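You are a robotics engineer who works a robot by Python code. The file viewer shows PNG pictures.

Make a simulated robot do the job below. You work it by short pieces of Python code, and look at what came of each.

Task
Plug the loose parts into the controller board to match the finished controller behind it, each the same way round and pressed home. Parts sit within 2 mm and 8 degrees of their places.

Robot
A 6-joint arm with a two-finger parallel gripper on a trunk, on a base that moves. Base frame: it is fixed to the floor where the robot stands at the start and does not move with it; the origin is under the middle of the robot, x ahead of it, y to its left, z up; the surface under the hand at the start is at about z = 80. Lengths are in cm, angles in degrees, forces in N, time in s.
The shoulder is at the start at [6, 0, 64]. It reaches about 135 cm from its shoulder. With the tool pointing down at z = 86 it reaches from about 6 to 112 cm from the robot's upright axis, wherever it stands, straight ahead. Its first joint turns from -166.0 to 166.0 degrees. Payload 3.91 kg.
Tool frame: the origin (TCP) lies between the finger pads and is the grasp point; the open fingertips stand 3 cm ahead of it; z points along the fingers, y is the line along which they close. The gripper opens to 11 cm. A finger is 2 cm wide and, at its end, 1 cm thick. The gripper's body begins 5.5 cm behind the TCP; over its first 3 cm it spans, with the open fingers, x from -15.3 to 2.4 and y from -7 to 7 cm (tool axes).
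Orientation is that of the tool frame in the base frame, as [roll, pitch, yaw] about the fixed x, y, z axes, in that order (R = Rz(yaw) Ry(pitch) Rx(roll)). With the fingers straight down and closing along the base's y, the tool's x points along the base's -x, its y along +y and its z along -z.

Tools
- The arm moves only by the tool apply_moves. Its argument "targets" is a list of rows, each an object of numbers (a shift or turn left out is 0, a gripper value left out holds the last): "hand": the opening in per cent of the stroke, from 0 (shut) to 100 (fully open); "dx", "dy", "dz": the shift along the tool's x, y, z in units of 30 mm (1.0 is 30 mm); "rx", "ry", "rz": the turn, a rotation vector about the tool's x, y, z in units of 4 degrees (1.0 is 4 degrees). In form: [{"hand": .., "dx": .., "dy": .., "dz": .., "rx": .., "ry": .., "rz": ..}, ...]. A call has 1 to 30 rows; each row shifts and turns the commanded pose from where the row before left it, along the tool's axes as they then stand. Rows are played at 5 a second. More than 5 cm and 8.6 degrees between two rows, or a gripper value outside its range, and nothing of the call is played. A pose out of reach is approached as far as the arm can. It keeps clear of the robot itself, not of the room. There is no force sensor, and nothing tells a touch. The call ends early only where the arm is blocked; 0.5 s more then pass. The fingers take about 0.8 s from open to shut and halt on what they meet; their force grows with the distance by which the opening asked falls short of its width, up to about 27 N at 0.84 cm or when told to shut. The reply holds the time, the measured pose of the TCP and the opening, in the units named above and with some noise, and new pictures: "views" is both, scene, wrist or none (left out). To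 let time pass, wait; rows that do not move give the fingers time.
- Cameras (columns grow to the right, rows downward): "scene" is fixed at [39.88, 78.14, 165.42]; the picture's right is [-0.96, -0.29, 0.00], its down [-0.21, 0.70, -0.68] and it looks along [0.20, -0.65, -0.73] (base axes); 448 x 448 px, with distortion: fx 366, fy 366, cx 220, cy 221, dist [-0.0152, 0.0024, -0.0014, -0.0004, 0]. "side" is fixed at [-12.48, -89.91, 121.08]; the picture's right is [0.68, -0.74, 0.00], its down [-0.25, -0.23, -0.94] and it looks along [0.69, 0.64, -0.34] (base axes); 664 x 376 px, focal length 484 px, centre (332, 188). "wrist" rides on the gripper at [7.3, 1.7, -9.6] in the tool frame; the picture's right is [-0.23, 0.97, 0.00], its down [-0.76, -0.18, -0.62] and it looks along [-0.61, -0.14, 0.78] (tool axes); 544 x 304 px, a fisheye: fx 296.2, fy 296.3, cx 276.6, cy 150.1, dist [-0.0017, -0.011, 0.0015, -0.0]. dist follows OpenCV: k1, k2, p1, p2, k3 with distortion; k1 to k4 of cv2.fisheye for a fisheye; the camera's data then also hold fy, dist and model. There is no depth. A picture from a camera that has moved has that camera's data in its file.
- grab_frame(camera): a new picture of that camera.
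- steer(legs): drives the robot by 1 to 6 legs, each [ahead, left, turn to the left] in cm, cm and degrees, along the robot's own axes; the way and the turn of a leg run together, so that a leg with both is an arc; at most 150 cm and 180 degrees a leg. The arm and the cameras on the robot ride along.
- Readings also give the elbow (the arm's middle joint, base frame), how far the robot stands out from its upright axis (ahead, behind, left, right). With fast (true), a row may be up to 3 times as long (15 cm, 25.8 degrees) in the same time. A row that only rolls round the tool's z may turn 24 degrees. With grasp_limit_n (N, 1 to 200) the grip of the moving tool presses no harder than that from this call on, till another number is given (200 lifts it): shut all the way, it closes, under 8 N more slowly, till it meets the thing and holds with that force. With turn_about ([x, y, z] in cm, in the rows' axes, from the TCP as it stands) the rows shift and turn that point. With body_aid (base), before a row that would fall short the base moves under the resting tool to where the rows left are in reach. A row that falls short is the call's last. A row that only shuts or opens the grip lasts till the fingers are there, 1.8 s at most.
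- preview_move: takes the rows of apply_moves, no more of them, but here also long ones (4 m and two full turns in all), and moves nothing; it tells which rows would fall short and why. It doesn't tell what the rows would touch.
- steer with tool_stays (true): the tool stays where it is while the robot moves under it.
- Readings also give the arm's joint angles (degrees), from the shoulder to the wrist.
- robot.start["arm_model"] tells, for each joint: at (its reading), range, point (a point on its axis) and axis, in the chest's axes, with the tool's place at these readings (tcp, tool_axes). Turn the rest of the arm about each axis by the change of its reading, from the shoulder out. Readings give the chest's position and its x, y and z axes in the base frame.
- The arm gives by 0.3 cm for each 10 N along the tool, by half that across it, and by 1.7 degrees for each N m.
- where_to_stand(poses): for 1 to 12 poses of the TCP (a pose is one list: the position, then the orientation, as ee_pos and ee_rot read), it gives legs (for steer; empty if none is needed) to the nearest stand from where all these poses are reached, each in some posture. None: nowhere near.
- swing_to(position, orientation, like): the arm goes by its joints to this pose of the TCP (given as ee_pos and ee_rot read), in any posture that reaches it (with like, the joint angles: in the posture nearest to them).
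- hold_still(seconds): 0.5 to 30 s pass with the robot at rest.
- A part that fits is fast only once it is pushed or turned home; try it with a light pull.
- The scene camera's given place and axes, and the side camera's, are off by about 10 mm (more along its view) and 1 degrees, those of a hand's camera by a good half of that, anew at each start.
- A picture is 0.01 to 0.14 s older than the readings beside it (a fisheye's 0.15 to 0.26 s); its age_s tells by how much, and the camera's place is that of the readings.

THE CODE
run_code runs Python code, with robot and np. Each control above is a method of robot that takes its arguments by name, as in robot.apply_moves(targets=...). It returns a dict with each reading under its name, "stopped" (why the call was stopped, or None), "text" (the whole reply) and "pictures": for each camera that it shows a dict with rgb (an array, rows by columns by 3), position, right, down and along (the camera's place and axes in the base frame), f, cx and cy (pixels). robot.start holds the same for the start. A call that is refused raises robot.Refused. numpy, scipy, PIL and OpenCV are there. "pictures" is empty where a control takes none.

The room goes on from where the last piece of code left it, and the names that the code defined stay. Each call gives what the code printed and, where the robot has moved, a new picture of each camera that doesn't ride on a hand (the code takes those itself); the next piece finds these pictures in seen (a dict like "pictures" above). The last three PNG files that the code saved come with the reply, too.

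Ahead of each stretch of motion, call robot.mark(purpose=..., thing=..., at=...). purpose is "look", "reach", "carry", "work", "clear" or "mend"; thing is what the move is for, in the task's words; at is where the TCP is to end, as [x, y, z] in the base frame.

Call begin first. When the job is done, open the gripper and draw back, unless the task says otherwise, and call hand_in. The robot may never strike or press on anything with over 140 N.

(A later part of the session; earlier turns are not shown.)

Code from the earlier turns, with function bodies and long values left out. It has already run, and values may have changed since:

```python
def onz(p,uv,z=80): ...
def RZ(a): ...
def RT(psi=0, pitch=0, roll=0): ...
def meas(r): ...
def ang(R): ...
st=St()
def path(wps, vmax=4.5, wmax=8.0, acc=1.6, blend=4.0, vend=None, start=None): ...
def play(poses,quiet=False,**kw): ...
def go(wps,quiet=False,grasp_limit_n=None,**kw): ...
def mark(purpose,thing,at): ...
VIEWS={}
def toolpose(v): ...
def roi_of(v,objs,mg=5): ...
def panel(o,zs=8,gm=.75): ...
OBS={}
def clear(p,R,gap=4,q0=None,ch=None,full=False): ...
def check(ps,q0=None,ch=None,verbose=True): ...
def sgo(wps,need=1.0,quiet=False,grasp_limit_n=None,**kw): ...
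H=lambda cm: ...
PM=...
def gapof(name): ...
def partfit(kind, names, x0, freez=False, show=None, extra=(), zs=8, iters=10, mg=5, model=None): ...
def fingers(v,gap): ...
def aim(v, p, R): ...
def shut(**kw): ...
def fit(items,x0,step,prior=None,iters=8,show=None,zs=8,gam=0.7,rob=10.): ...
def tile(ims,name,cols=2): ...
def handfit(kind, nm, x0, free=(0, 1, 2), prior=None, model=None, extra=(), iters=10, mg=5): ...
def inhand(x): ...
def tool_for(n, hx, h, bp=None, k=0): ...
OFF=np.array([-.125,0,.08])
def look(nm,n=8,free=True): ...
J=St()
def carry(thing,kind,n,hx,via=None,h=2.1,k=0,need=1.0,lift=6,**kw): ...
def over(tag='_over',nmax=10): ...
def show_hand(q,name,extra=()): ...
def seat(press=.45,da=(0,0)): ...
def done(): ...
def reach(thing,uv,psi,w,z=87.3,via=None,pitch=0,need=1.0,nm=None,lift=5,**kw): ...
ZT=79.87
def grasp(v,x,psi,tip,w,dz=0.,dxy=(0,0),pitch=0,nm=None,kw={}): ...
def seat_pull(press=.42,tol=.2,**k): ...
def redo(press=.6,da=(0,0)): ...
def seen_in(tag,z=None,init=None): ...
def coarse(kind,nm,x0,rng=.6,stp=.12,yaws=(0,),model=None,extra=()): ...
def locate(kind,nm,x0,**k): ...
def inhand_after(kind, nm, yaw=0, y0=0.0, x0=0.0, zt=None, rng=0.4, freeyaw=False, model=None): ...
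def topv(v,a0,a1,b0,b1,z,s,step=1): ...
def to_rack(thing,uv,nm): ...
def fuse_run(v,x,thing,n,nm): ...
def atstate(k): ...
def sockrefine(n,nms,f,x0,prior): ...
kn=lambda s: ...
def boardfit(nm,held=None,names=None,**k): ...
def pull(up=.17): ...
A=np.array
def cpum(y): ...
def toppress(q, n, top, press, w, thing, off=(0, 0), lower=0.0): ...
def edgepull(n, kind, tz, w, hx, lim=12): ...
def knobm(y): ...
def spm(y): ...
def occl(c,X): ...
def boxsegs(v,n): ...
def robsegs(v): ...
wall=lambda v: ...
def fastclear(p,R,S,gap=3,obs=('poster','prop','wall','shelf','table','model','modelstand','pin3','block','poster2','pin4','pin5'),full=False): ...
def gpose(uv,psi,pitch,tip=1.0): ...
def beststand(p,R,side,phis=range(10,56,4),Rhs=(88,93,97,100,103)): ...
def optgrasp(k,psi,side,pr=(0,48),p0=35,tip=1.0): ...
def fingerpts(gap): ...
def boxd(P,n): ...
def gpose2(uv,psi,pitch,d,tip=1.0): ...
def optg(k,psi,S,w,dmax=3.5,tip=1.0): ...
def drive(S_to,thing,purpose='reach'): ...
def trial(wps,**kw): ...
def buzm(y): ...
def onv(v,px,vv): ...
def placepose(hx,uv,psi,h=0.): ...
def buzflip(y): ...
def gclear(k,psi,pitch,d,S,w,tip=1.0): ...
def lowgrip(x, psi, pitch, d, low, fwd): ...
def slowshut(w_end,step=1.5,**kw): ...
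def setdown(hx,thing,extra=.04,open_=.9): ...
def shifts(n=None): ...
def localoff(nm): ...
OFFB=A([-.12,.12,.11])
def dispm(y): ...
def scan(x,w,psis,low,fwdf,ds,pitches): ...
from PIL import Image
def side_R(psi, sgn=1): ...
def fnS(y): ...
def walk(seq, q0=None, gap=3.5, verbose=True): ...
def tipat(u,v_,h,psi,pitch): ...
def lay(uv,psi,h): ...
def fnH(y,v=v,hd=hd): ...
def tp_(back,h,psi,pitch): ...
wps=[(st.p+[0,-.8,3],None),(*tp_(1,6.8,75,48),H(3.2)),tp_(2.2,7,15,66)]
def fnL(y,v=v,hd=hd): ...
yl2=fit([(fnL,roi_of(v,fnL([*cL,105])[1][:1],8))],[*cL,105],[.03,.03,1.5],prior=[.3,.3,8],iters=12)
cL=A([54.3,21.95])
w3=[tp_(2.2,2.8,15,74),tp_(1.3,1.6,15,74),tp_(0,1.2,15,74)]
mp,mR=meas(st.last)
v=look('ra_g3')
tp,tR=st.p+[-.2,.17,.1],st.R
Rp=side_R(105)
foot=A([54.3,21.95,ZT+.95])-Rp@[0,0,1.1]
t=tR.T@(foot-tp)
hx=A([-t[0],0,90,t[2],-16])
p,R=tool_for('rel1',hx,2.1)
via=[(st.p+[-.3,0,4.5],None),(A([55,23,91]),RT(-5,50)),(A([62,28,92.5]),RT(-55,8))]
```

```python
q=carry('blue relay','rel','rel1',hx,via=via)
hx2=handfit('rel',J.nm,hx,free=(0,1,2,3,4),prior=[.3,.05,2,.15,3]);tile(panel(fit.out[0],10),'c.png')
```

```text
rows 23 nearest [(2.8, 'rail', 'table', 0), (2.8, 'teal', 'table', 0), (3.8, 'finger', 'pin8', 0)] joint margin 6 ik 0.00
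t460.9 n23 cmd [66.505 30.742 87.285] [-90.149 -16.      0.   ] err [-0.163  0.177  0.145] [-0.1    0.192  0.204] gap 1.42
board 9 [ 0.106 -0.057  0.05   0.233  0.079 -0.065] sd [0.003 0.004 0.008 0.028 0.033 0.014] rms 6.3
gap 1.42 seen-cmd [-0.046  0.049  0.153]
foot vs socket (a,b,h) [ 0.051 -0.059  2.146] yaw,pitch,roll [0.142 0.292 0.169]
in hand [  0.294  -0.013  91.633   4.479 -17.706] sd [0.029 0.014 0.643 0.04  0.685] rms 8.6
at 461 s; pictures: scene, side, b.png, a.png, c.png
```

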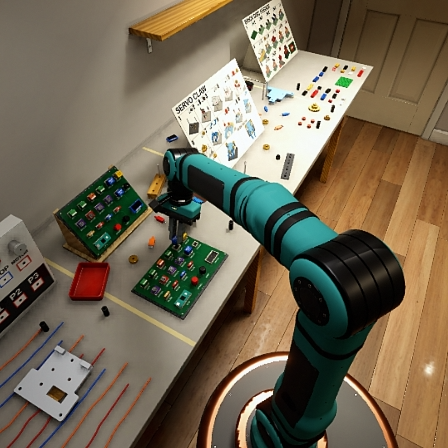

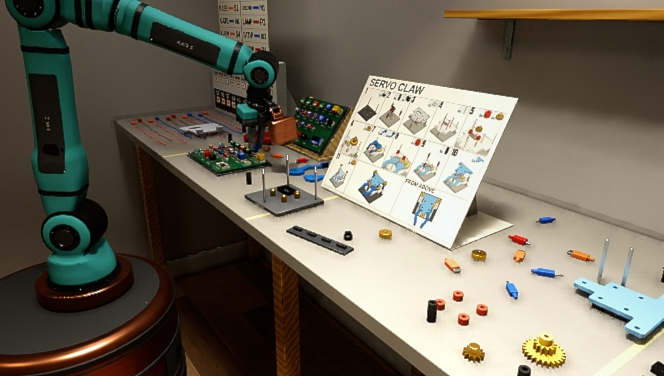

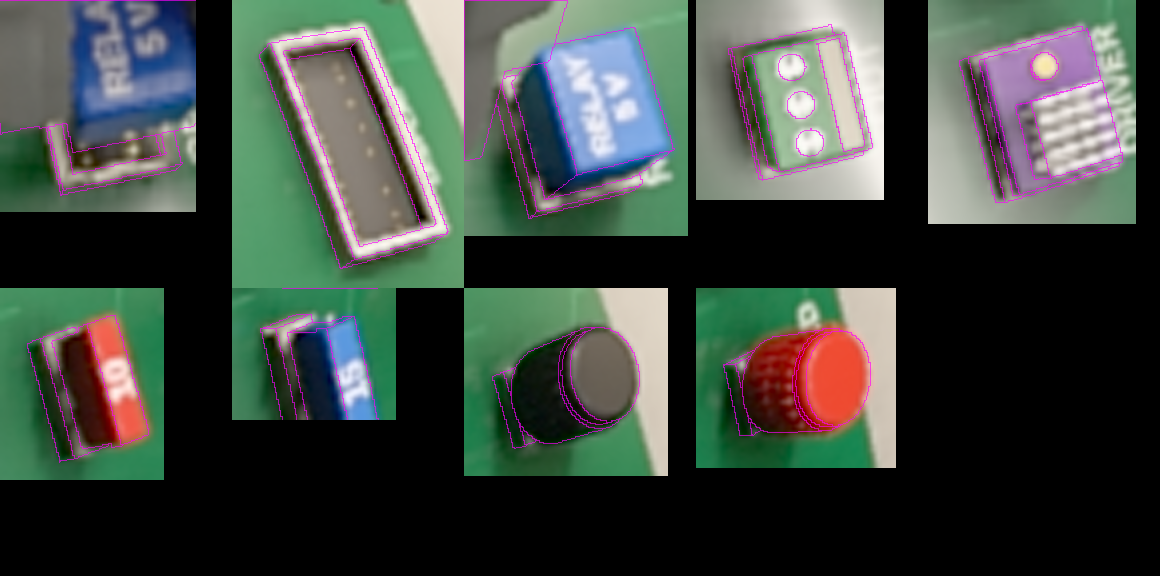

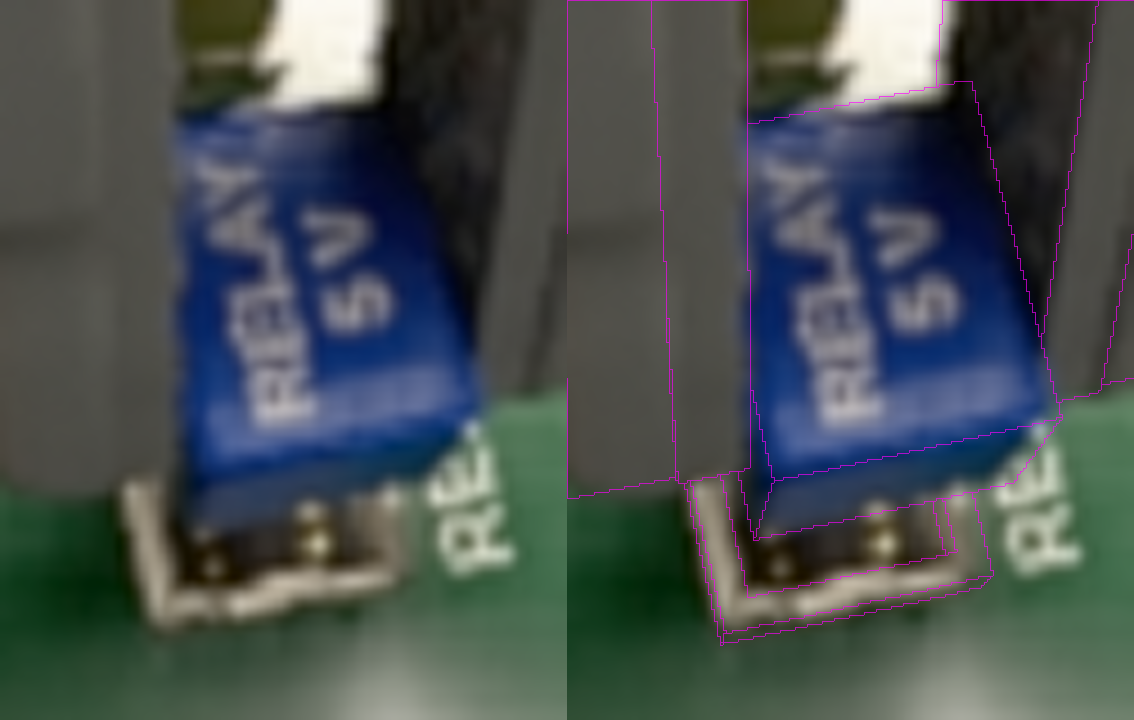

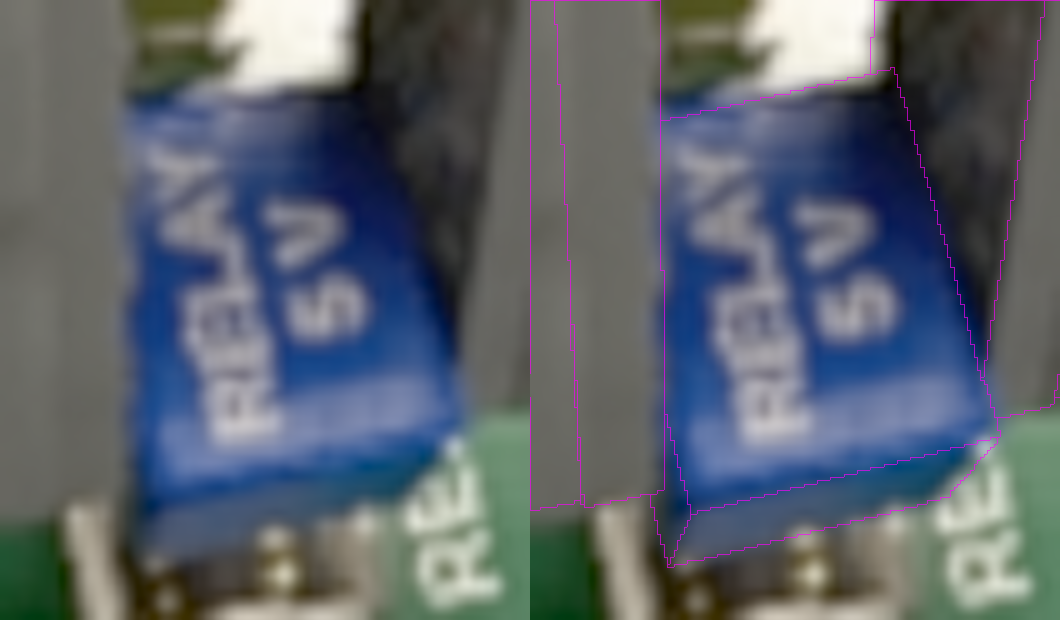

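```python
J.hx=A([.10,0,90,4.21,-16.])
seat_pull(.52);shifts()
```

```text
t463.2 n8 cmd [66.431 30.815 84.678] [-90.29  -15.832  -0.281] err [-0.231  0.145  0.792] [0.169 0.485 0.445] gap 1.42
foot vs socket (a,b,h) [0.045 0.046 0.172] yaw,pitch,roll [ 0.069 -0.025  0.42 ]
give [0.044 0.016 0.655] by readings 0.64 rms 6.3 gap 1.42 tool over board 4.239
foot vs socket (a,b,h) [0.045 0.047 0.167] yaw,pitch,roll [-0.051 -0.061  0.449]
give [ 0.039  0.015 -0.176] by readings -0.22 rms 6.3 gap 1.42 tool over board 4.233
rose by -0.005 picture shift [ 0.   -0.25]
[('out4', 0.0, -0.25, [-0.3, 0.0]), ('drv4', 0.0, -0.25, [-0.7, 0.1]), ('fuse4', 0.0, -0.5, [-0.9, 0.3]), ('rel3', 0.0, -0.25, [-0.6, 0.5]), ('disp', 0.0, 0.0, [-0.7, 0.7]), ('speed', 0.25, -0.25, [-1.0, 0.1]), ('grip', 0.25, -0.5, [-0.9, 0.4])]
at 465 s; pictures: scene, side, a.png, c.png
```

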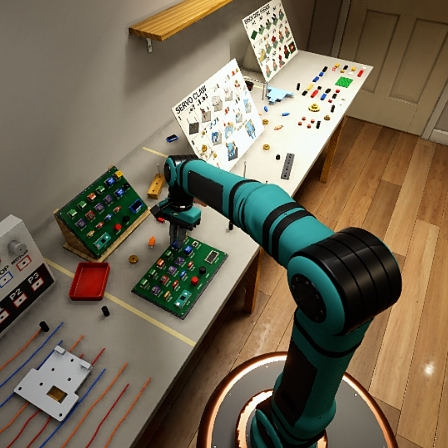

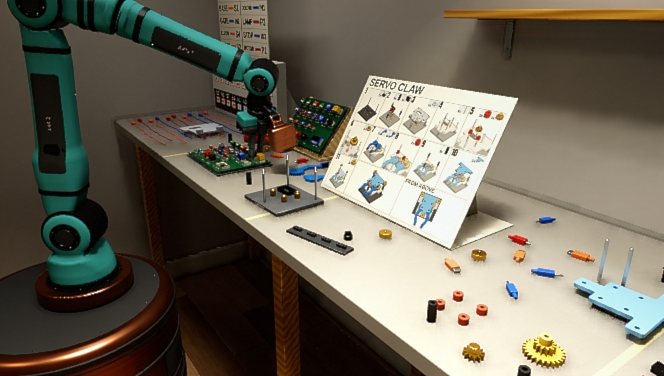

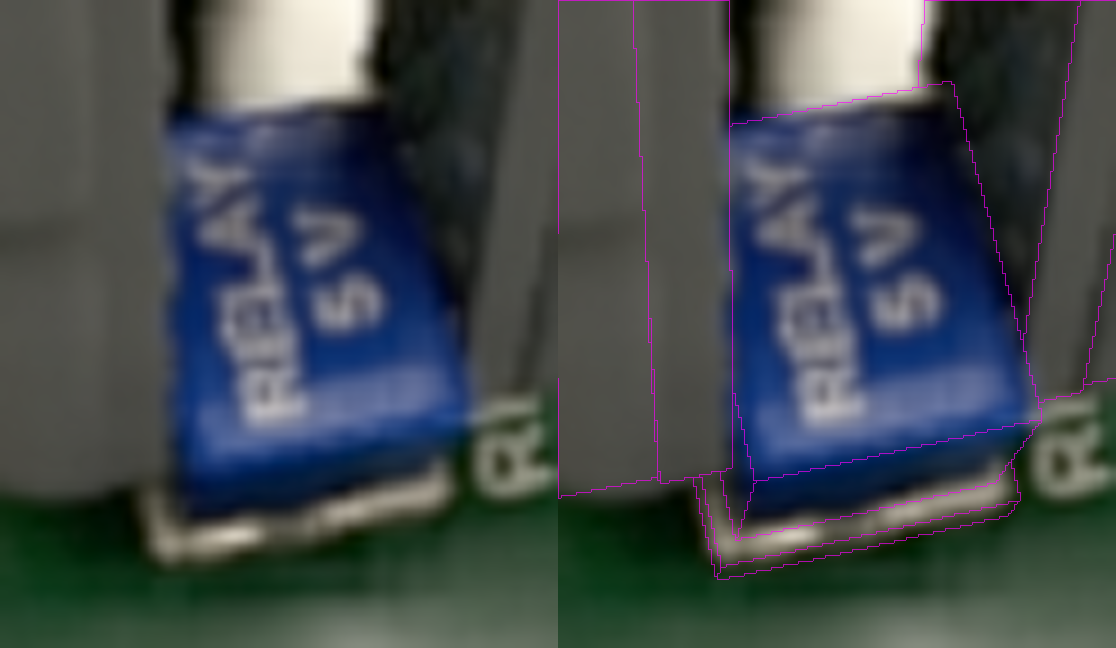

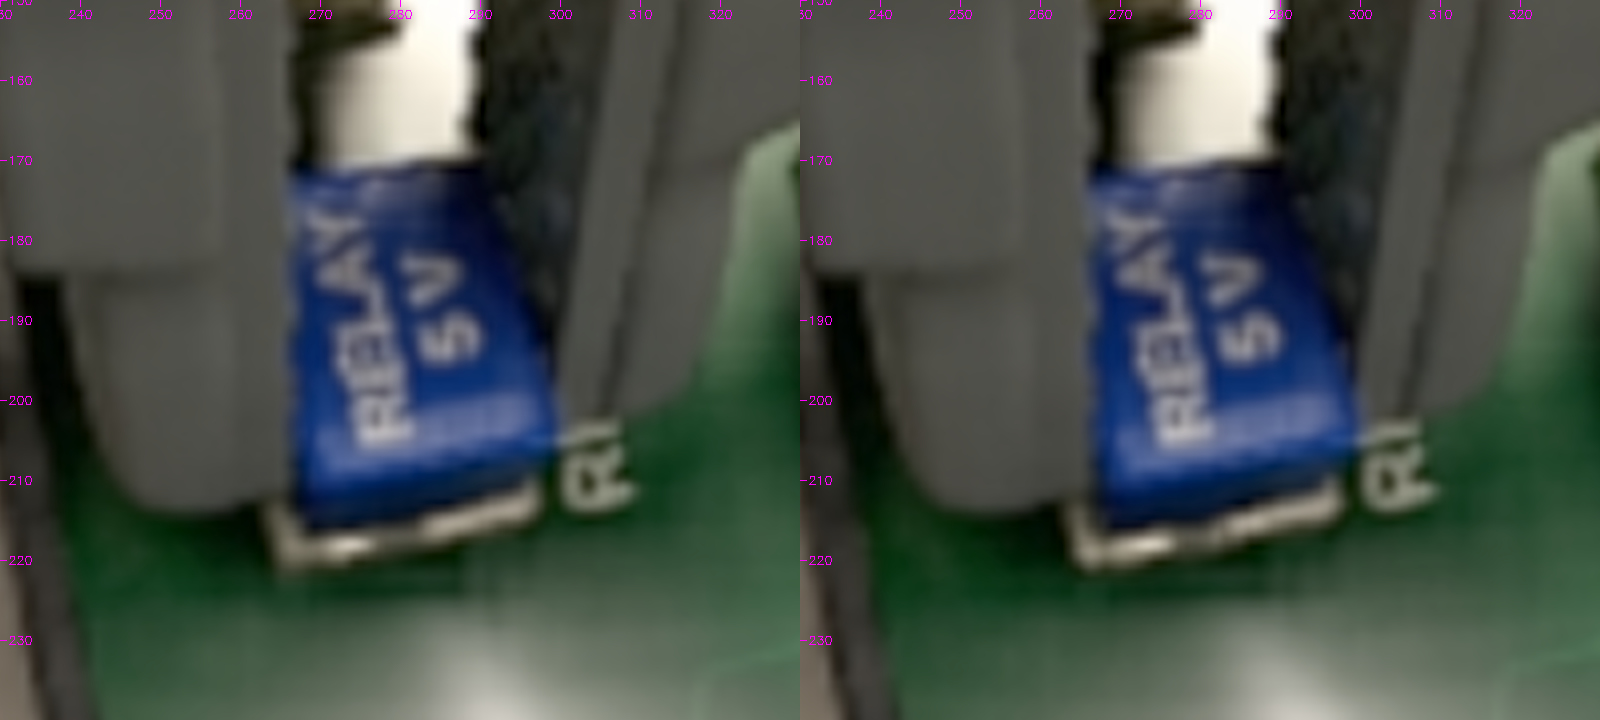

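```python
print(PM['disp'])
xd=partfit('disp',['ra_hover','ra_grip','ra_grip2'],A([99.45,-14.1,-21.5,ZT]),freez=True)
tile([panel(o,6)[1] for o in fit.out],'b.png',cols=3)
for nm in ['ra_hover','ra_grip','ra_grip2']: partfit('disp',[nm],A([*xd[:3],ZT]))
xr=partfit('rel',['ra_hover'],A([93.04,-10.78,43.4,ZT]),freez=True);tile(panel(fit.out[0],10),'c.png')
```

```text
[('b', 'pcb', array([-1.18, -2.23,  0.62]), array([1.18, 2.23, 0.85])), ('b', 'scr', array([-0.56, -1.78,  0.85]), array([1.05, 1.78, 1.35])), ('b', 'plug', array([-0.875, -1.875,  0.   ]), array([0.875, 1.875, 0.62 ]))]
disp [ 99.214 -14.166 -21.858  79.856] sd [0.002 0.008 0.058 0.004] rms 6.1
disp [ 99.19  -14.225 -21.863  79.87 ] sd [0.003 0.005 0.105] rms 6.3
disp [ 99.208 -14.148 -21.733  79.87 ] sd [0.002 0.004 0.087] rms 5.8
disp [ 99.253 -14.039 -21.752  79.87 ] sd [0.002 0.004 0.091] rms 5.7
rel [ 92.998 -10.864  44.951  79.827] sd [0.018 0.024 0.655 0.015] rms 5.1
at 465 s; pictures: b.png, c.png
```

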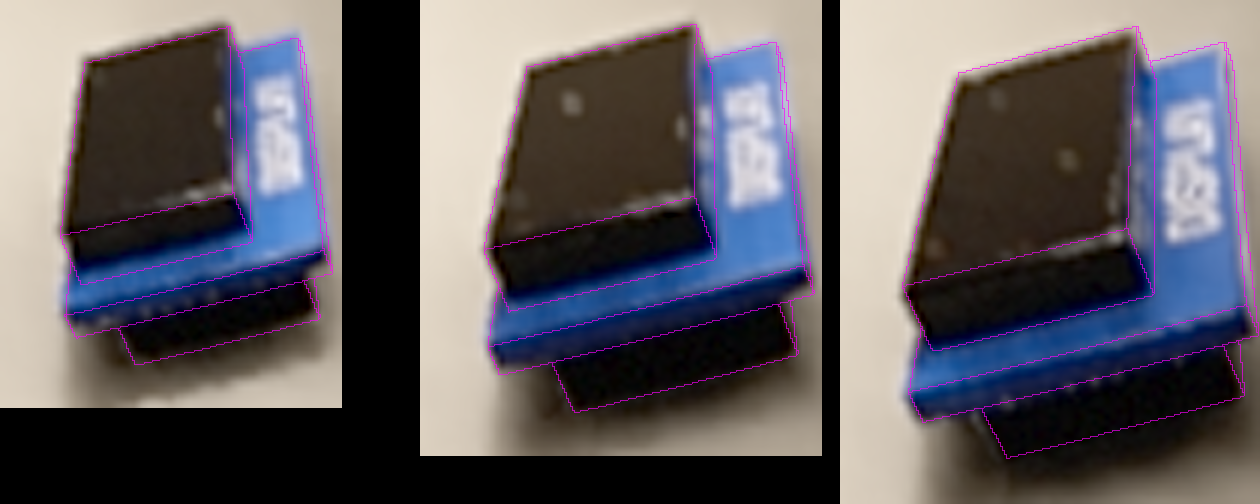

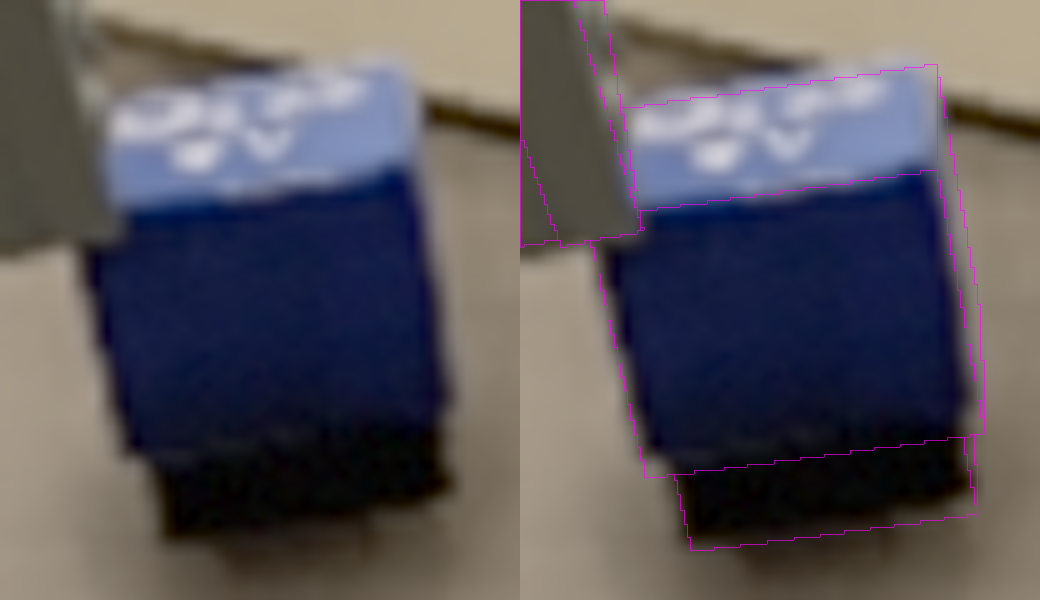

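```python
xd=A([99.21,-14.15,-21.8,ZT]);res=[]
for psi in(-112,-109,-106,-103):
  for pt in(38,42,46):
    for d in(0,1,2,3):
        p,R=lowgrip(xd,psi,pt,d,.3,.65);g=2*d+2.36+1.6
        r,q,e,jm=clear(p,R,g,full=True);r=[a for a in r if a[2]!='base_plate']
        res.append((r[0][0],psi,pt,d,r[:4],round(jm)))
for d in(0,1,2,3):
    for a in sorted([r for r in res if r[3]==d],key=lambda r:-r[0])[:4]: print(a)
```

```text
(1.1, -103, 38, 0, [(1.1, 'wrist', 'wall'), (1.2, 'teal', 'wall'), (1.4, 'rail', 'wall'), (2.0, 'cam', 'wall')], 45)
(1.0, -103, 42, 0, [(1.0, 'teal', 'wall'), (1.0, 'wrist', 'wall'), (1.3, 'rail', 'wall'), (1.9, 'cam', 'wall')], 46)
(0.9, -103, 46, 0, [(0.9, 'teal', 'wall'), (0.9, 'wrist', 'wall'), (1.2, 'rail', 'wall'), (1.8, 'cam', 'wall')], 47)
(0.4, -106, 38, 0, [(0.4, 'wrist', 'wall'), (0.8, 'teal', 'wall'), (1.2, 'cam', 'wall'), (1.2, 'rail', 'wall')], 42)
(2.0, -103, 42, 1, [(2.0, 'teal', 'wall'), (2.0, 'wrist', 'wall'), (2.3, 'rail', 'wall'), (2.8, 'fore', 'poster')], 47)
(1.9, -103, 46, 1, [(1.9, 'teal', 'wall'), (1.9, 'wrist', 'wall'), (2.2, 'rail', 'wall'), (2.3, 'cam', 'table')], 48)
(1.7, -103, 38, 1, [(1.7, 'fore', 'poster'), (2.1, 'teal', 'wall'), (2.1, 'wrist', 'wall'), (2.4, 'rail', 'wall')], 46)
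(1.4, -106, 38, 1, [(1.4, 'wrist', 'wall'), (1.7, 'teal', 'wall'), (2.0, 'fore', 'poster'), (2.1, 'cam', 'wall')], 43)
(2.5, -103, 42, 2, [(2.5, 'fore', 'poster'), (3.0, 'teal', 'wall'), (3.0, 'wrist', 'wall'), (3.3, 'cam', 'table')], 48)
(2.3, -103, 46, 2, [(2.3, 'cam', 'table'), (2.9, 'teal', 'wall'), (2.9, 'wrist', 'wall'), (3.2, 'rail', 'wall')], 49)
(2.2, -106, 42, 2, [(2.2, 'wrist', 'wall'), (2.5, 'teal', 'wall'), (2.8, 'fore', 'poster'), (2.9, 'rail', 'wall')], 45)
(2.0, -106, 46, 2, [(2.0, 'wrist', 'wall'), (2.3, 'cam', 'table'), (2.4, 'teal', 'wall'), (2.8, 'rail', 'wall')], 46)
(2.6, -106, 42, 3, [(2.6, 'fore', 'poster'), (3.2, 'wrist', 'wall'), (3.3, 'cam', 'table'), (3.5, 'teal', 'wall')], 46)
(2.3, -109, 42, 3, [(2.3, 'wrist', 'wall'), (2.9, 'fore', 'poster'), (3.1, 'cam', 'wall'), (3.1, 'teal', 'wall')], 43)
(2.3, -106, 46, 3, [(2.3, 'cam', 'table'), (3.0, 'wrist', 'wall'), (3.3, 'teal', 'wall'), (3.7, 'fore', 'poster')], 46)
(2.3, -103, 42, 3, [(2.3, 'fore', 'poster'), (3.3, 'cam', 'table'), (4.0, 'teal', 'wall'), (4.0, 'wrist', 'wall')], 49)
at 465 s; pictures: none, as the robot has not moved
```

```python
PSD,PTD,DD=-104,42,1.5
pD,RD=lowgrip(xd,PSD,PTD,DD,.3,.65);print(pD)
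OFFF=A([-.17,.3,.03])
hv=pD-OFFF+[0,0,2.2]
OBS['oled']=(RZ(-21.8),A([99.21,-14.15,ZT]),A([-1.18,-2.23,0]),A([1.18,2.23,1.35]))
print(clear(pD,RD,7.5,full=True)[0][:8])
wD=[(st.p+[0,0,5.5],None),(A([74,28,97]),RT(-92,5)),(A([85,20,99.5]),RT(-92,18),H(5)),(A([96,9,93.5]),RT(-100,28),H(7.5)),(hv+[.3,9,3.2],RT(-103,40)),(hv+[0,2,.6],RD),(hv,RD)]
h0=st.hand;st.hand=H(2.1)
ps=path(wD,blend=3.5,vend=.8);check(ps);st.hand=h0
q=None
for i,(p,R,h) in enumerate(ps):
    r,q,e,jm=clear(p,R,h*.11,q)
    if r[0][0]<4: print(i,p.round(1),r)
```

```text
[ 98.083 -12.47   83.069]
[(0.9, 'finger', 'oled'), (2.2, 'wrist', 'wall'), (2.3, 'teal', 'wall'), (2.7, 'rail', 'wall'), (2.8, 'fore', 'poster'), (3.1, 'cam', 'wall'), (3.3, 'cam', 'table'), (3.5, 'upper2', 'table')]
rows 20 nearest [(1.5, 'brown', 'poster', 9), (1.7, 'finger', 'oled', 18), (2.0, 'wrist', 'wall', 16)] joint margin 32 ik 0.00
8 [87.2 17.8 98.3] [(2.8, 'brown', 'poster'), (4.7, 'finger', 'model'), (6.7, 'rail', 'model')]
9 [90.1 14.9 96.7] [(1.5, 'brown', 'poster'), (4.9, 'cam', 'model'), (6.5, 'rail', 'model')]
10 [92.9 12.1 95.2] [(3.4, 'brown', 'poster'), (4.0, 'cam', 'model'), (5.2, 'finger', 'pin3')]
11 [95.5  9.  93.6] [(3.3, 'finger', 'pin3'), (4.6, 'cam', 'model'), (5.6, 'brown', 'poster')]
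13 [97.5  1.3 90.4] [(3.3, 'teal', 'wall'), (3.5, 'rail', 'wall'), (3.6, 'wrist', 'wall')]
14 [98.3 -2.8 88.9] [(2.4, 'teal', 'wall'), (2.5, 'wrist', 'wall'), (2.7, 'rail', 'wall')]
15 [98.4 -6.2 87.5] [(2.1, 'teal', 'wall'), (2.1, 'wrist', 'wall'), (2.4, 'rail', 'wall')]
16 [98.3 -8.9 86.5] [(2.0, 'wrist', 'wall'), (2.1, 'teal', 'wall'), (2.5, 'rail', 'wall')]
17 [ 98.3 -10.9  85.8] [(1.8, 'finger', 'oled'), (2.0, 'wrist', 'wall'), (2.2, 'teal', 'wall')]
18 [ 98.3 -12.2  85.4] [(1.7, 'finger', 'oled'), (2.0, 'wrist', 'wall'), (2.2, 'teal', 'wall')]
19 [ 98.3 -12.8  85.2] [(1.7, 'finger', 'oled'), (2.0, 'wrist', 'wall'), (2.2, 'fore', 'poster')]
at 465 s; pictures: none, as the robot has not moved
```

```python
st.hand=H(2.1)
for a,b in(((86,22,100),(96.5,10.5,94)),((87,21.5,101),(97,10,94.5)),((88,21,101.5),(97,10,95))):
    wD=[(st.p+[0,0,5.5],None),(A([75,28,97.5]),RT(-92,5)),(A(a),RT(-90,18),H(5)),(A(b),RT(-98,28),H(7.5)),(hv+[0,9,3.2],RT(-103,40)),(hv+[0,2,.6],RD),(hv,RD)]
    ps=path(wD,blend=3.5,vend=.8,vmax=1.5);q=None;best={}
    for i,(p,R,h) in enumerate(ps):
        r,q,e,jm=clear(p,R,h*.11,q,full=True)
        for d,k,n in r: best[n]=min(best.get(n,(99,)),(d,k))
    print(sorted((d,n) for n,d in best.items())[:7])
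st.hand=h0
```

```text
[((1.7, 'finger'), 'oled'), ((2.0, 'wrist'), 'wall'), ((2.2, 'fore'), 'poster'), ((2.4, 'finger'), 'model'), ((3.5, 'upper2'), 'table'), ((3.7, 'finger'), 'pin3'), ((4.5, 'finger'), 'base_plate')]
[((1.7, 'finger'), 'oled'), ((2.0, 'wrist'), 'wall'), ((2.2, 'fore'), 'poster'), ((2.6, 'finger'), 'model'), ((3.5, 'upper2'), 'table'), ((4.3, 'finger'), 'pin3'), ((4.5, 'finger'), 'base_plate')]
[((1.7, 'finger'), 'oled'), ((2.0, 'wrist'), 'wall'), ((2.2, 'fore'), 'poster'), ((2.8, 'finger'), 'model'), ((3.5, 'upper2'), 'table'), ((4.5, 'finger'), 'base_plate'), ((4.6, 'finger'), 'pin3')]
at 465 s; pictures: none, as the robot has not moved
```

```python
done()
mark('reach','display',pD)
wD=[(st.p+[0,0,5.5],None),(A([75,27,97.5]),RT(-92,5)),(A([87.5,20,101.5]),RT(-90,18),H(5)),(A([97,10,95]),RT(-98,28),H(7.5)),(hv+[0,9,3.2],RT(-103,40)),(hv+[0,2,.6],RD),(hv,RD)]
sgo(wD,need=1.5,blend=3.5,vend=.7)
v=look('od_hover');v=localoff('od_hover')
x=locate('disp','od_hover',xd)
Image.fromarray(VIEWS['od_hover']['rgb'].astype(np.uint8)).resize((1088,608),Image.BICUBIC).save('a.png')
```

```text
rows 21 nearest [(1.7, 'finger', 'oled', 19), (2.0, 'wrist', 'wall', 18), (2.2, 'fore', 'poster', 20)] joint margin 32 ik 0.00
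t470.8 n21 cmd [ 98.253 -12.77   85.239] [-104.   42.    0.] err [-0.05   0.326 -0.219] [0.283 0.314 0.166] gap 7.54
local offset [-0.041  0.271 -0.204]
disp [ 99.406 -13.962 -21.828  79.87 ] sd [0.003 0.004 0.097] rms 6.2
at 471 s; pictures: scene, side, b.png, a.png
```

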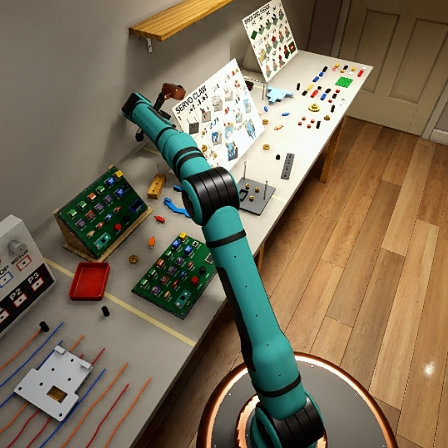

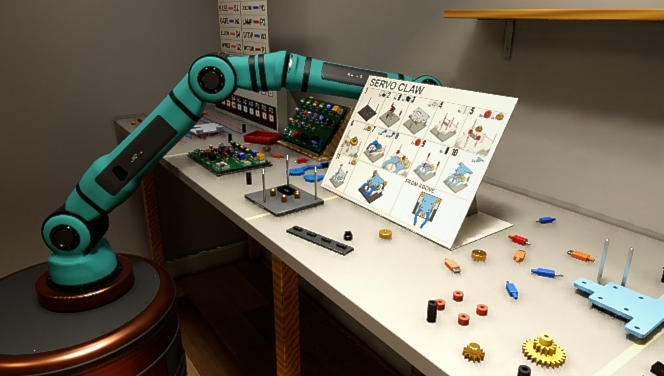

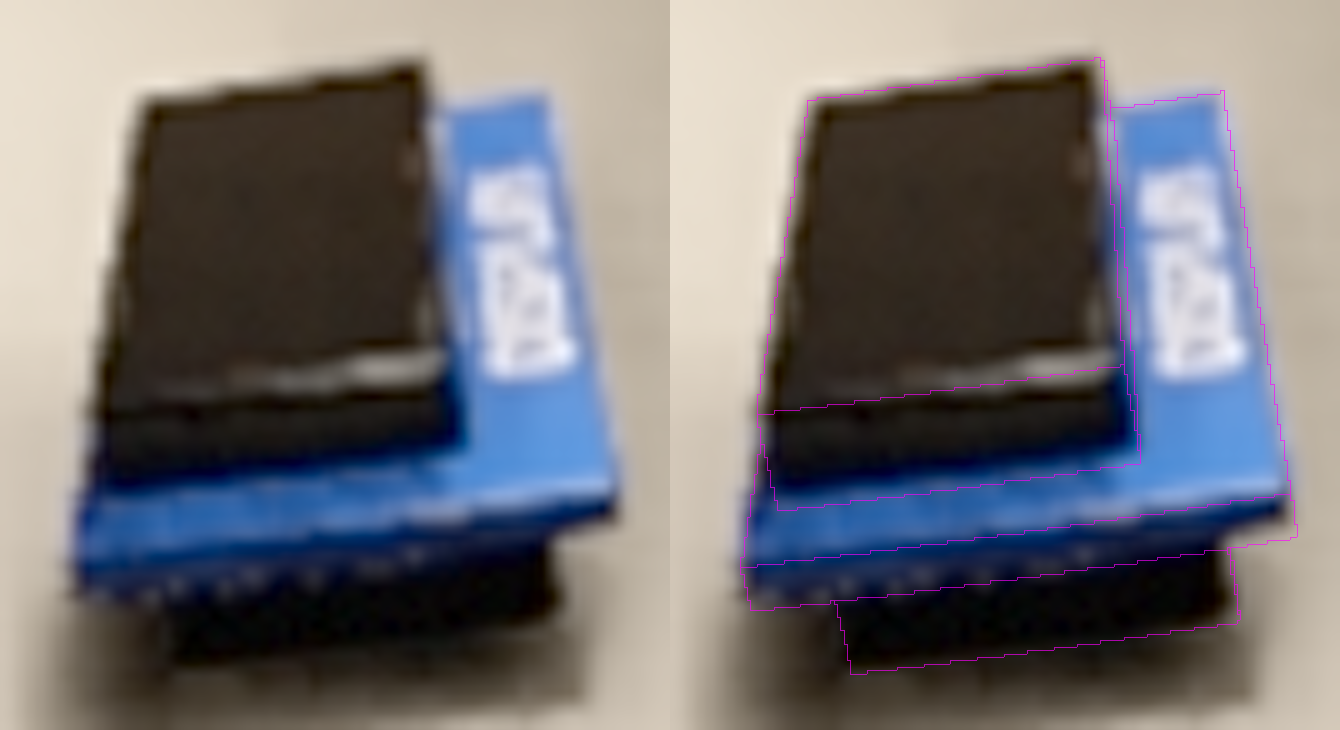

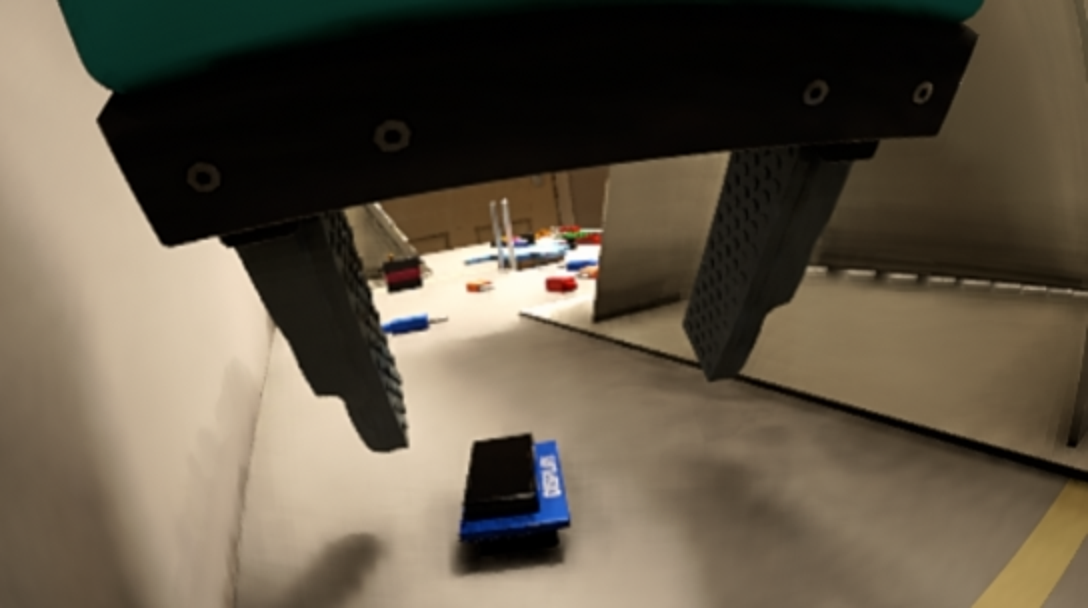

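```python
xf=partfit('disp',['od_hover'],x,freez=True);tile(panel(fit.out[0],10),'b.png')
print('wall foot',onz(v,[117,290],ZT),onz(v,[124,225],ZT),onz(v,[135,168],ZT))
for k in range(3):
    r=robot.hold_still(seconds=.5) if False else None
print(st.log[-1][3]-st.log[-1][1],meas(st.last)[0]-st.p,toolpose(VIEWS['od_hover'])[0]-st.p)
```

```text
disp [ 99.382 -14.054 -21.887  79.827] sd [0.004 0.012 0.093 0.006] rms 6.2
wall foot [[106.784 -14.401  79.87 ]] [[106.857 -24.185  79.87 ]] [[106.834 -53.944  79.87 ]]
[-0.05   0.326 -0.219] [-0.043  0.296 -0.219] [-0.03   0.191 -0.175]
at 471 s; pictures: b.png
```

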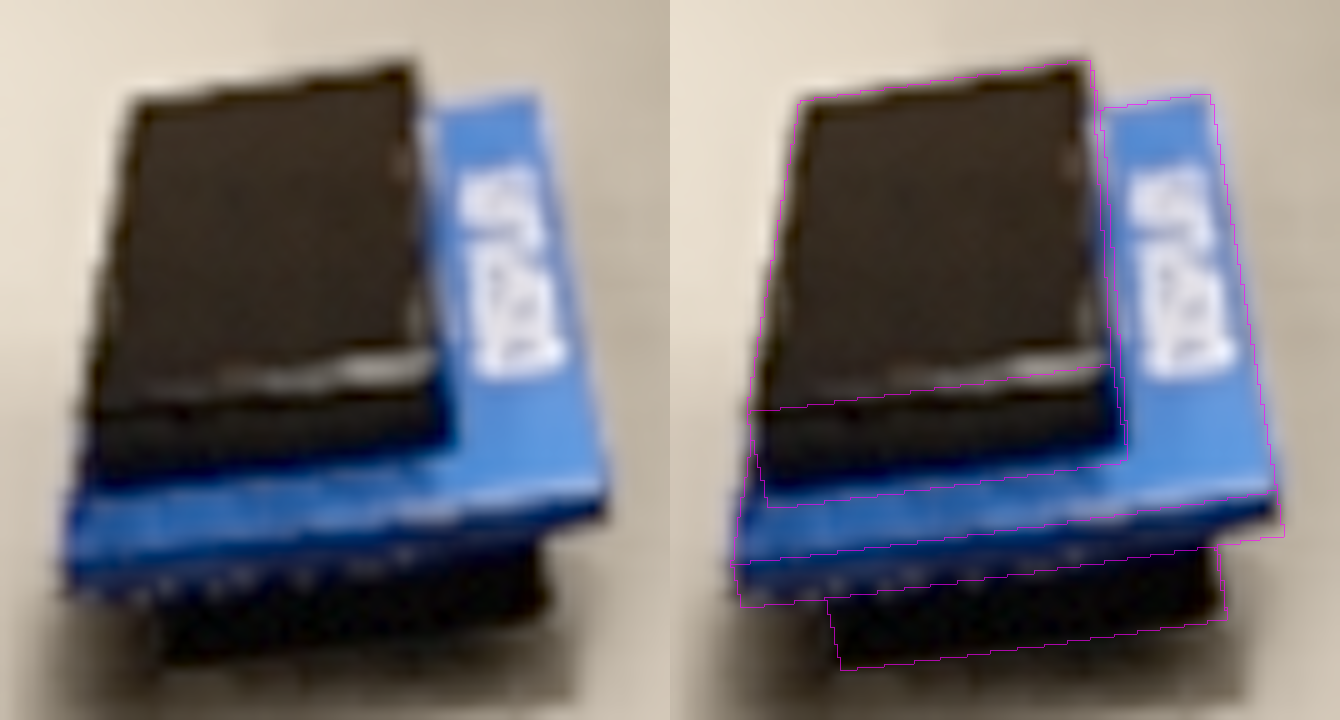

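```python
x=A([99.39,-14.03,-21.85,ZT])
p,R=lowgrip(x,PSD,PTD,1.66,.27,.62);pc,Rc=aim(v,p,R);print(pc-st.p)
OBS['oled']=(RZ(-21.8),A([x[0],x[1],ZT]),A([-1.18,-2.23,0]),A([1.18,2.23,1.35]))
print(clear(p,R,7.54)[0])
go([(pc,Rc)],acc=.7,vend=.35)
v1=look('od_low');v1=localoff('od_low');print('low corner',(v1['tp']+v1['tR']@[1,0,3])[2]-ZT)
x1=locate('disp','od_low',x)
Image.fromarray(VIEWS['od_low']['rgb'].astype(np.uint8)).resize((1088,608),Image.BICUBIC).save('a.png')
```

```text
[-0.097  0.217 -1.996]
[(0.8, 'finger', 'oled'), (2.2, 'wrist', 'wall'), (2.3, 'teal', 'wall')]
t473.1 n4 cmd [ 98.156 -12.553  83.242] [-104.228   42.27    -0.233] err [-0.008  0.179 -0.152] [0.296 0.48  0.027] gap 7.54
local offset [-0.049  0.211 -0.039]
low corner 0.4388334723662979
disp [ 99.308 -14.256 -22.047  79.87 ] sd [0.003 0.005 0.094] rms 6.4
at 474 s; pictures: scene, side, b.png, a.png
```

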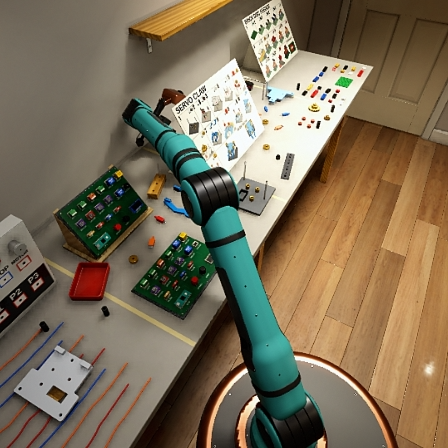

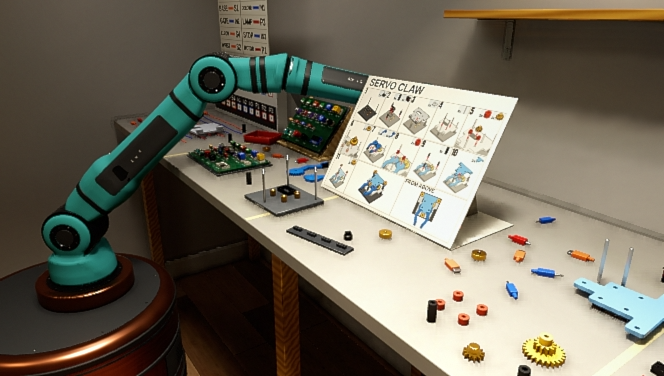

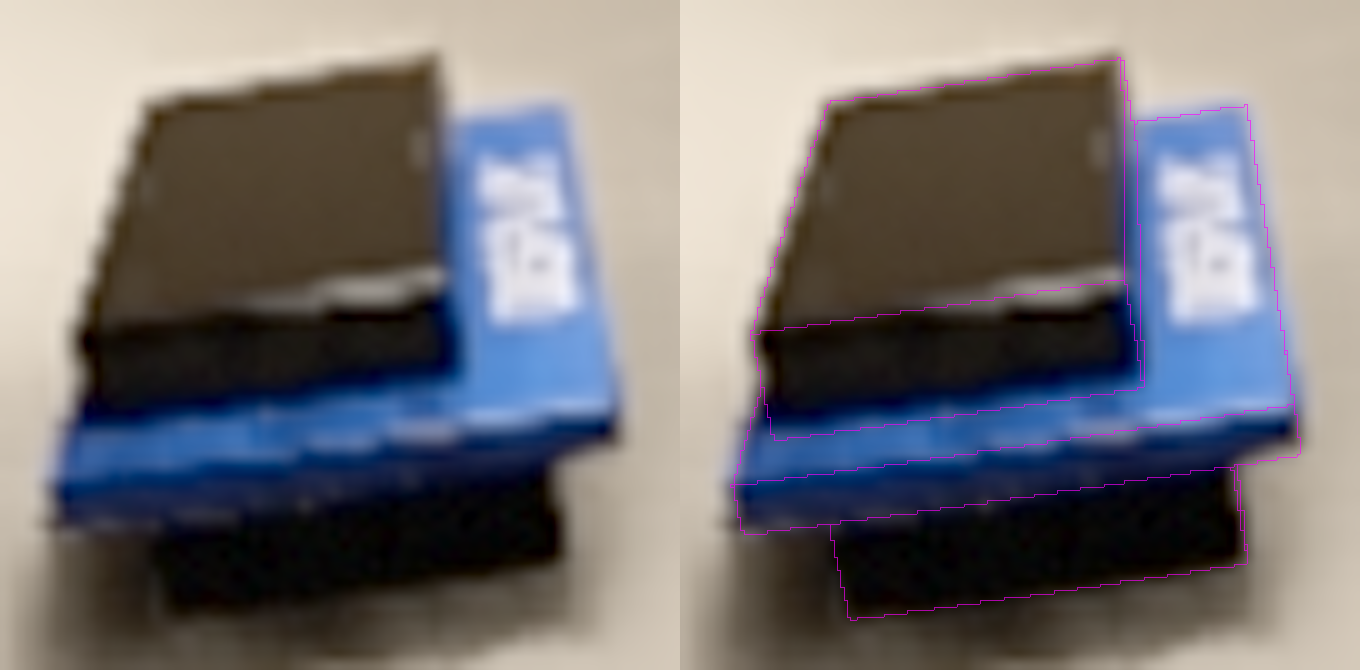

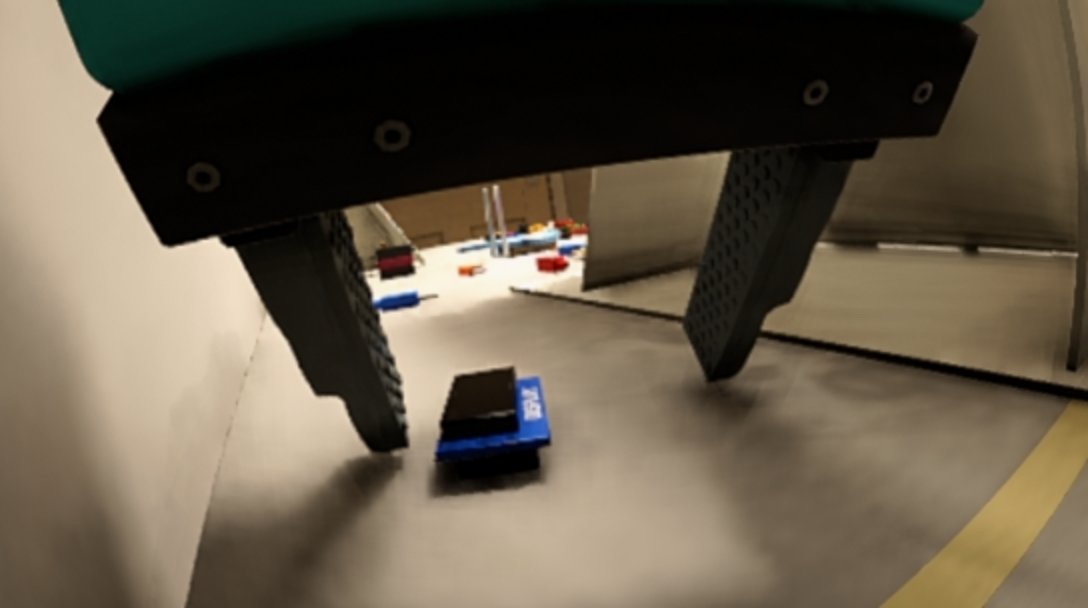

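```python
xf=partfit('disp',['od_low'],x1,freez=True)
lc=v1['tp']+v1['tR']@[1,0,3];fw=RZ(PSD)@[1,0,0];print('corner over foot',lc[2]-xf[3],'fwd',(lc[:2]-xf[:2])@fw[:2])
p0=st.p.copy();pn=p0+.15*fw-[0,0,.12];R=st.R
play([((p0+pn)/2,R,H(6.9)),(pn,R,H(6.1))]+[(pn,R,H(g)) for g in(5.3,4.5,3.7,2.9,2.2)]+[(pn,R,0.)]*3)
v=look('od_grip')
hx=inhand_after('disp','od_grip',yaw=90,x0=-.6,freeyaw=True)
Image.fromarray(VIEWS['od_grip']['rgb'].astype(np.uint8)).resize((1088,608),Image.BICUBIC).save('a.png')
```

```text
disp [ 99.343 -14.122 -22.012  79.915] sd [0.004 0.011 0.095 0.004] rms 6.2
corner over foot 0.3941991286691575 fwd -0.1559466993080741
t476.1 n10 cmd [ 98.12  -12.699  83.122] [-104.228   42.27    -0.233] err [-0.046  0.288 -0.182] [ 0.199  0.504 -0.174] gap 2.29
in hand [-0.918  0.    92.562  3.447 42.27 ] slide [-0.379  2.562] tips over foot 0.95 rms 5.7 gap 2.29
at 477 s; pictures: scene, side, c.png, a.png
```

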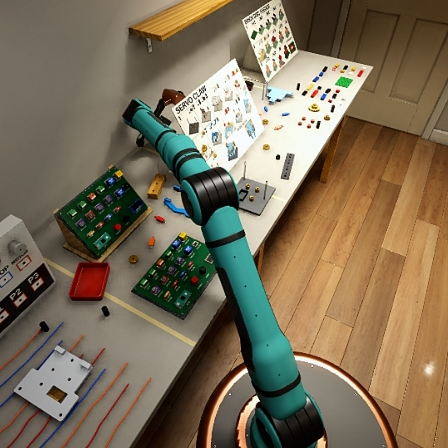

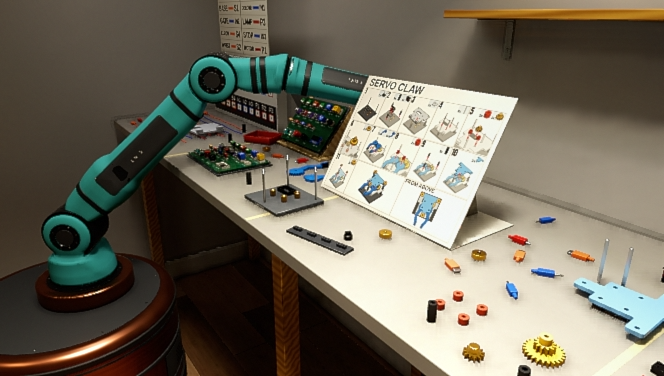

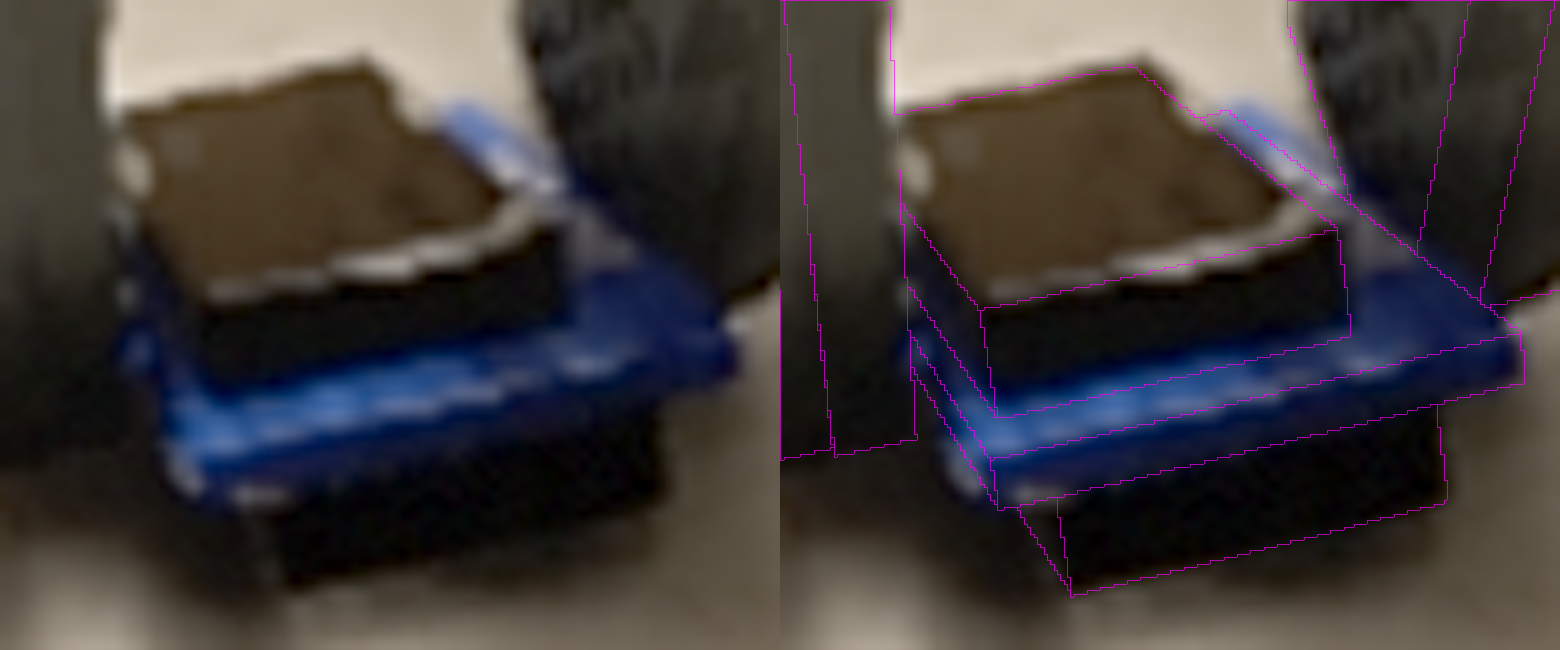

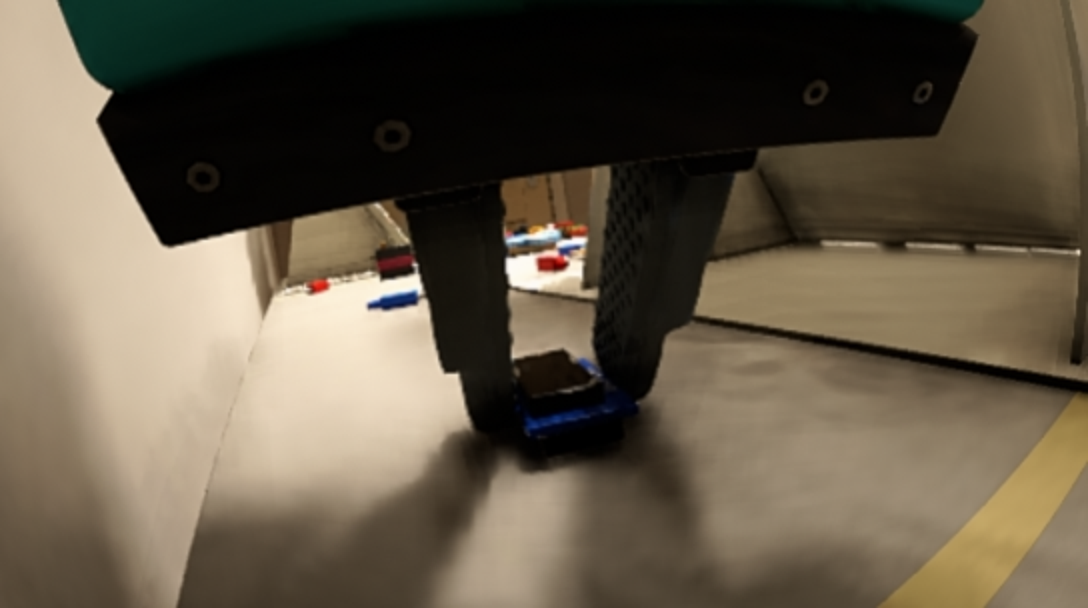

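```python
OBS.pop('oled');hx[2]=90.5
OBS['board']=(np.eye(3),np.zeros(3),A([52.3,26.2,80]),A([69,49.8,83.6]))
oo=OFF.copy();OFF[:]=OFFB
pl,Rl=placepose(hx,(63,20),-135,1.5);OFF[:]=oo;print(pl,ang(Rl))
p0=st.p.copy()
wO=[(p0+[-.1,.6,2.2],None),(p0+[-.2,9,5.4],RT(-103,40)),(A([97,10,95.5]),RT(-98,28)),(A([87.5,19,102]),RT(-92,20)),(A([73,21,96]),RT(-115,30)),(pl+[1,0,3.5],Rl),(pl,Rl)]
ps=path(wO,blend=3.5,vend=.8,vmax=1.5);q=None;best={}
for i,(p,R,h) in enumerate(ps):
    r,q,e,jm=clear(p,R,2.4,q,full=True)
    for d,k,n in r: best[n]=min(best.get(n,(99,)),(d,k))
print(sorted((d,n) for n,d in best.items())[:7]);print(trial(wO,blend=3.5,vend=.8))
print(clear(pl-[0,0,1.5],Rl,3.4,full=True)[0][:5])
print(clear(*tipat(63,20,.95,-135,0),3.4,full=True)[0][:5])
```

```text
[64.279 21.039 84.428] [-135.     42.27    0.  ]
[((2.2, 'wrist'), 'wall'), ((2.3, 'finger'), 'board'), ((2.6, 'fore'), 'poster'), ((3.7, 'upper2'), 'table'), ((4.8, 'finger'), 'pin8'), ((5.0, 'cam'), 'model'), ((6.3, 'finger'), 'base_plate')]
rows 21 nearest [(2.2, 'wrist', 'wall', 0), (2.4, 'teal', 'wall', 0), (2.6, 'fore', 'poster', 0)] joint margin 30 ik 0.00
(2.2, np.float64(30.131696657197637), np.float64(4.973799150320701e-14))
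[(1.1, 'finger', 'board'), (2.0, 'rail', 'board'), (3.1, 'cam', 'table'), (3.2, 'teal', 'board'), (3.5, 'cam', 'board')]
[(3.1, 'finger', 'board'), (4.8, 'finger', 'pin8'), (5.5, 'rail', 'board'), (5.9, 'brown', 'pin0'), (6.6, 'brown', 'pin2')]
at 477 s; pictures: none, as the robot has not moved
```

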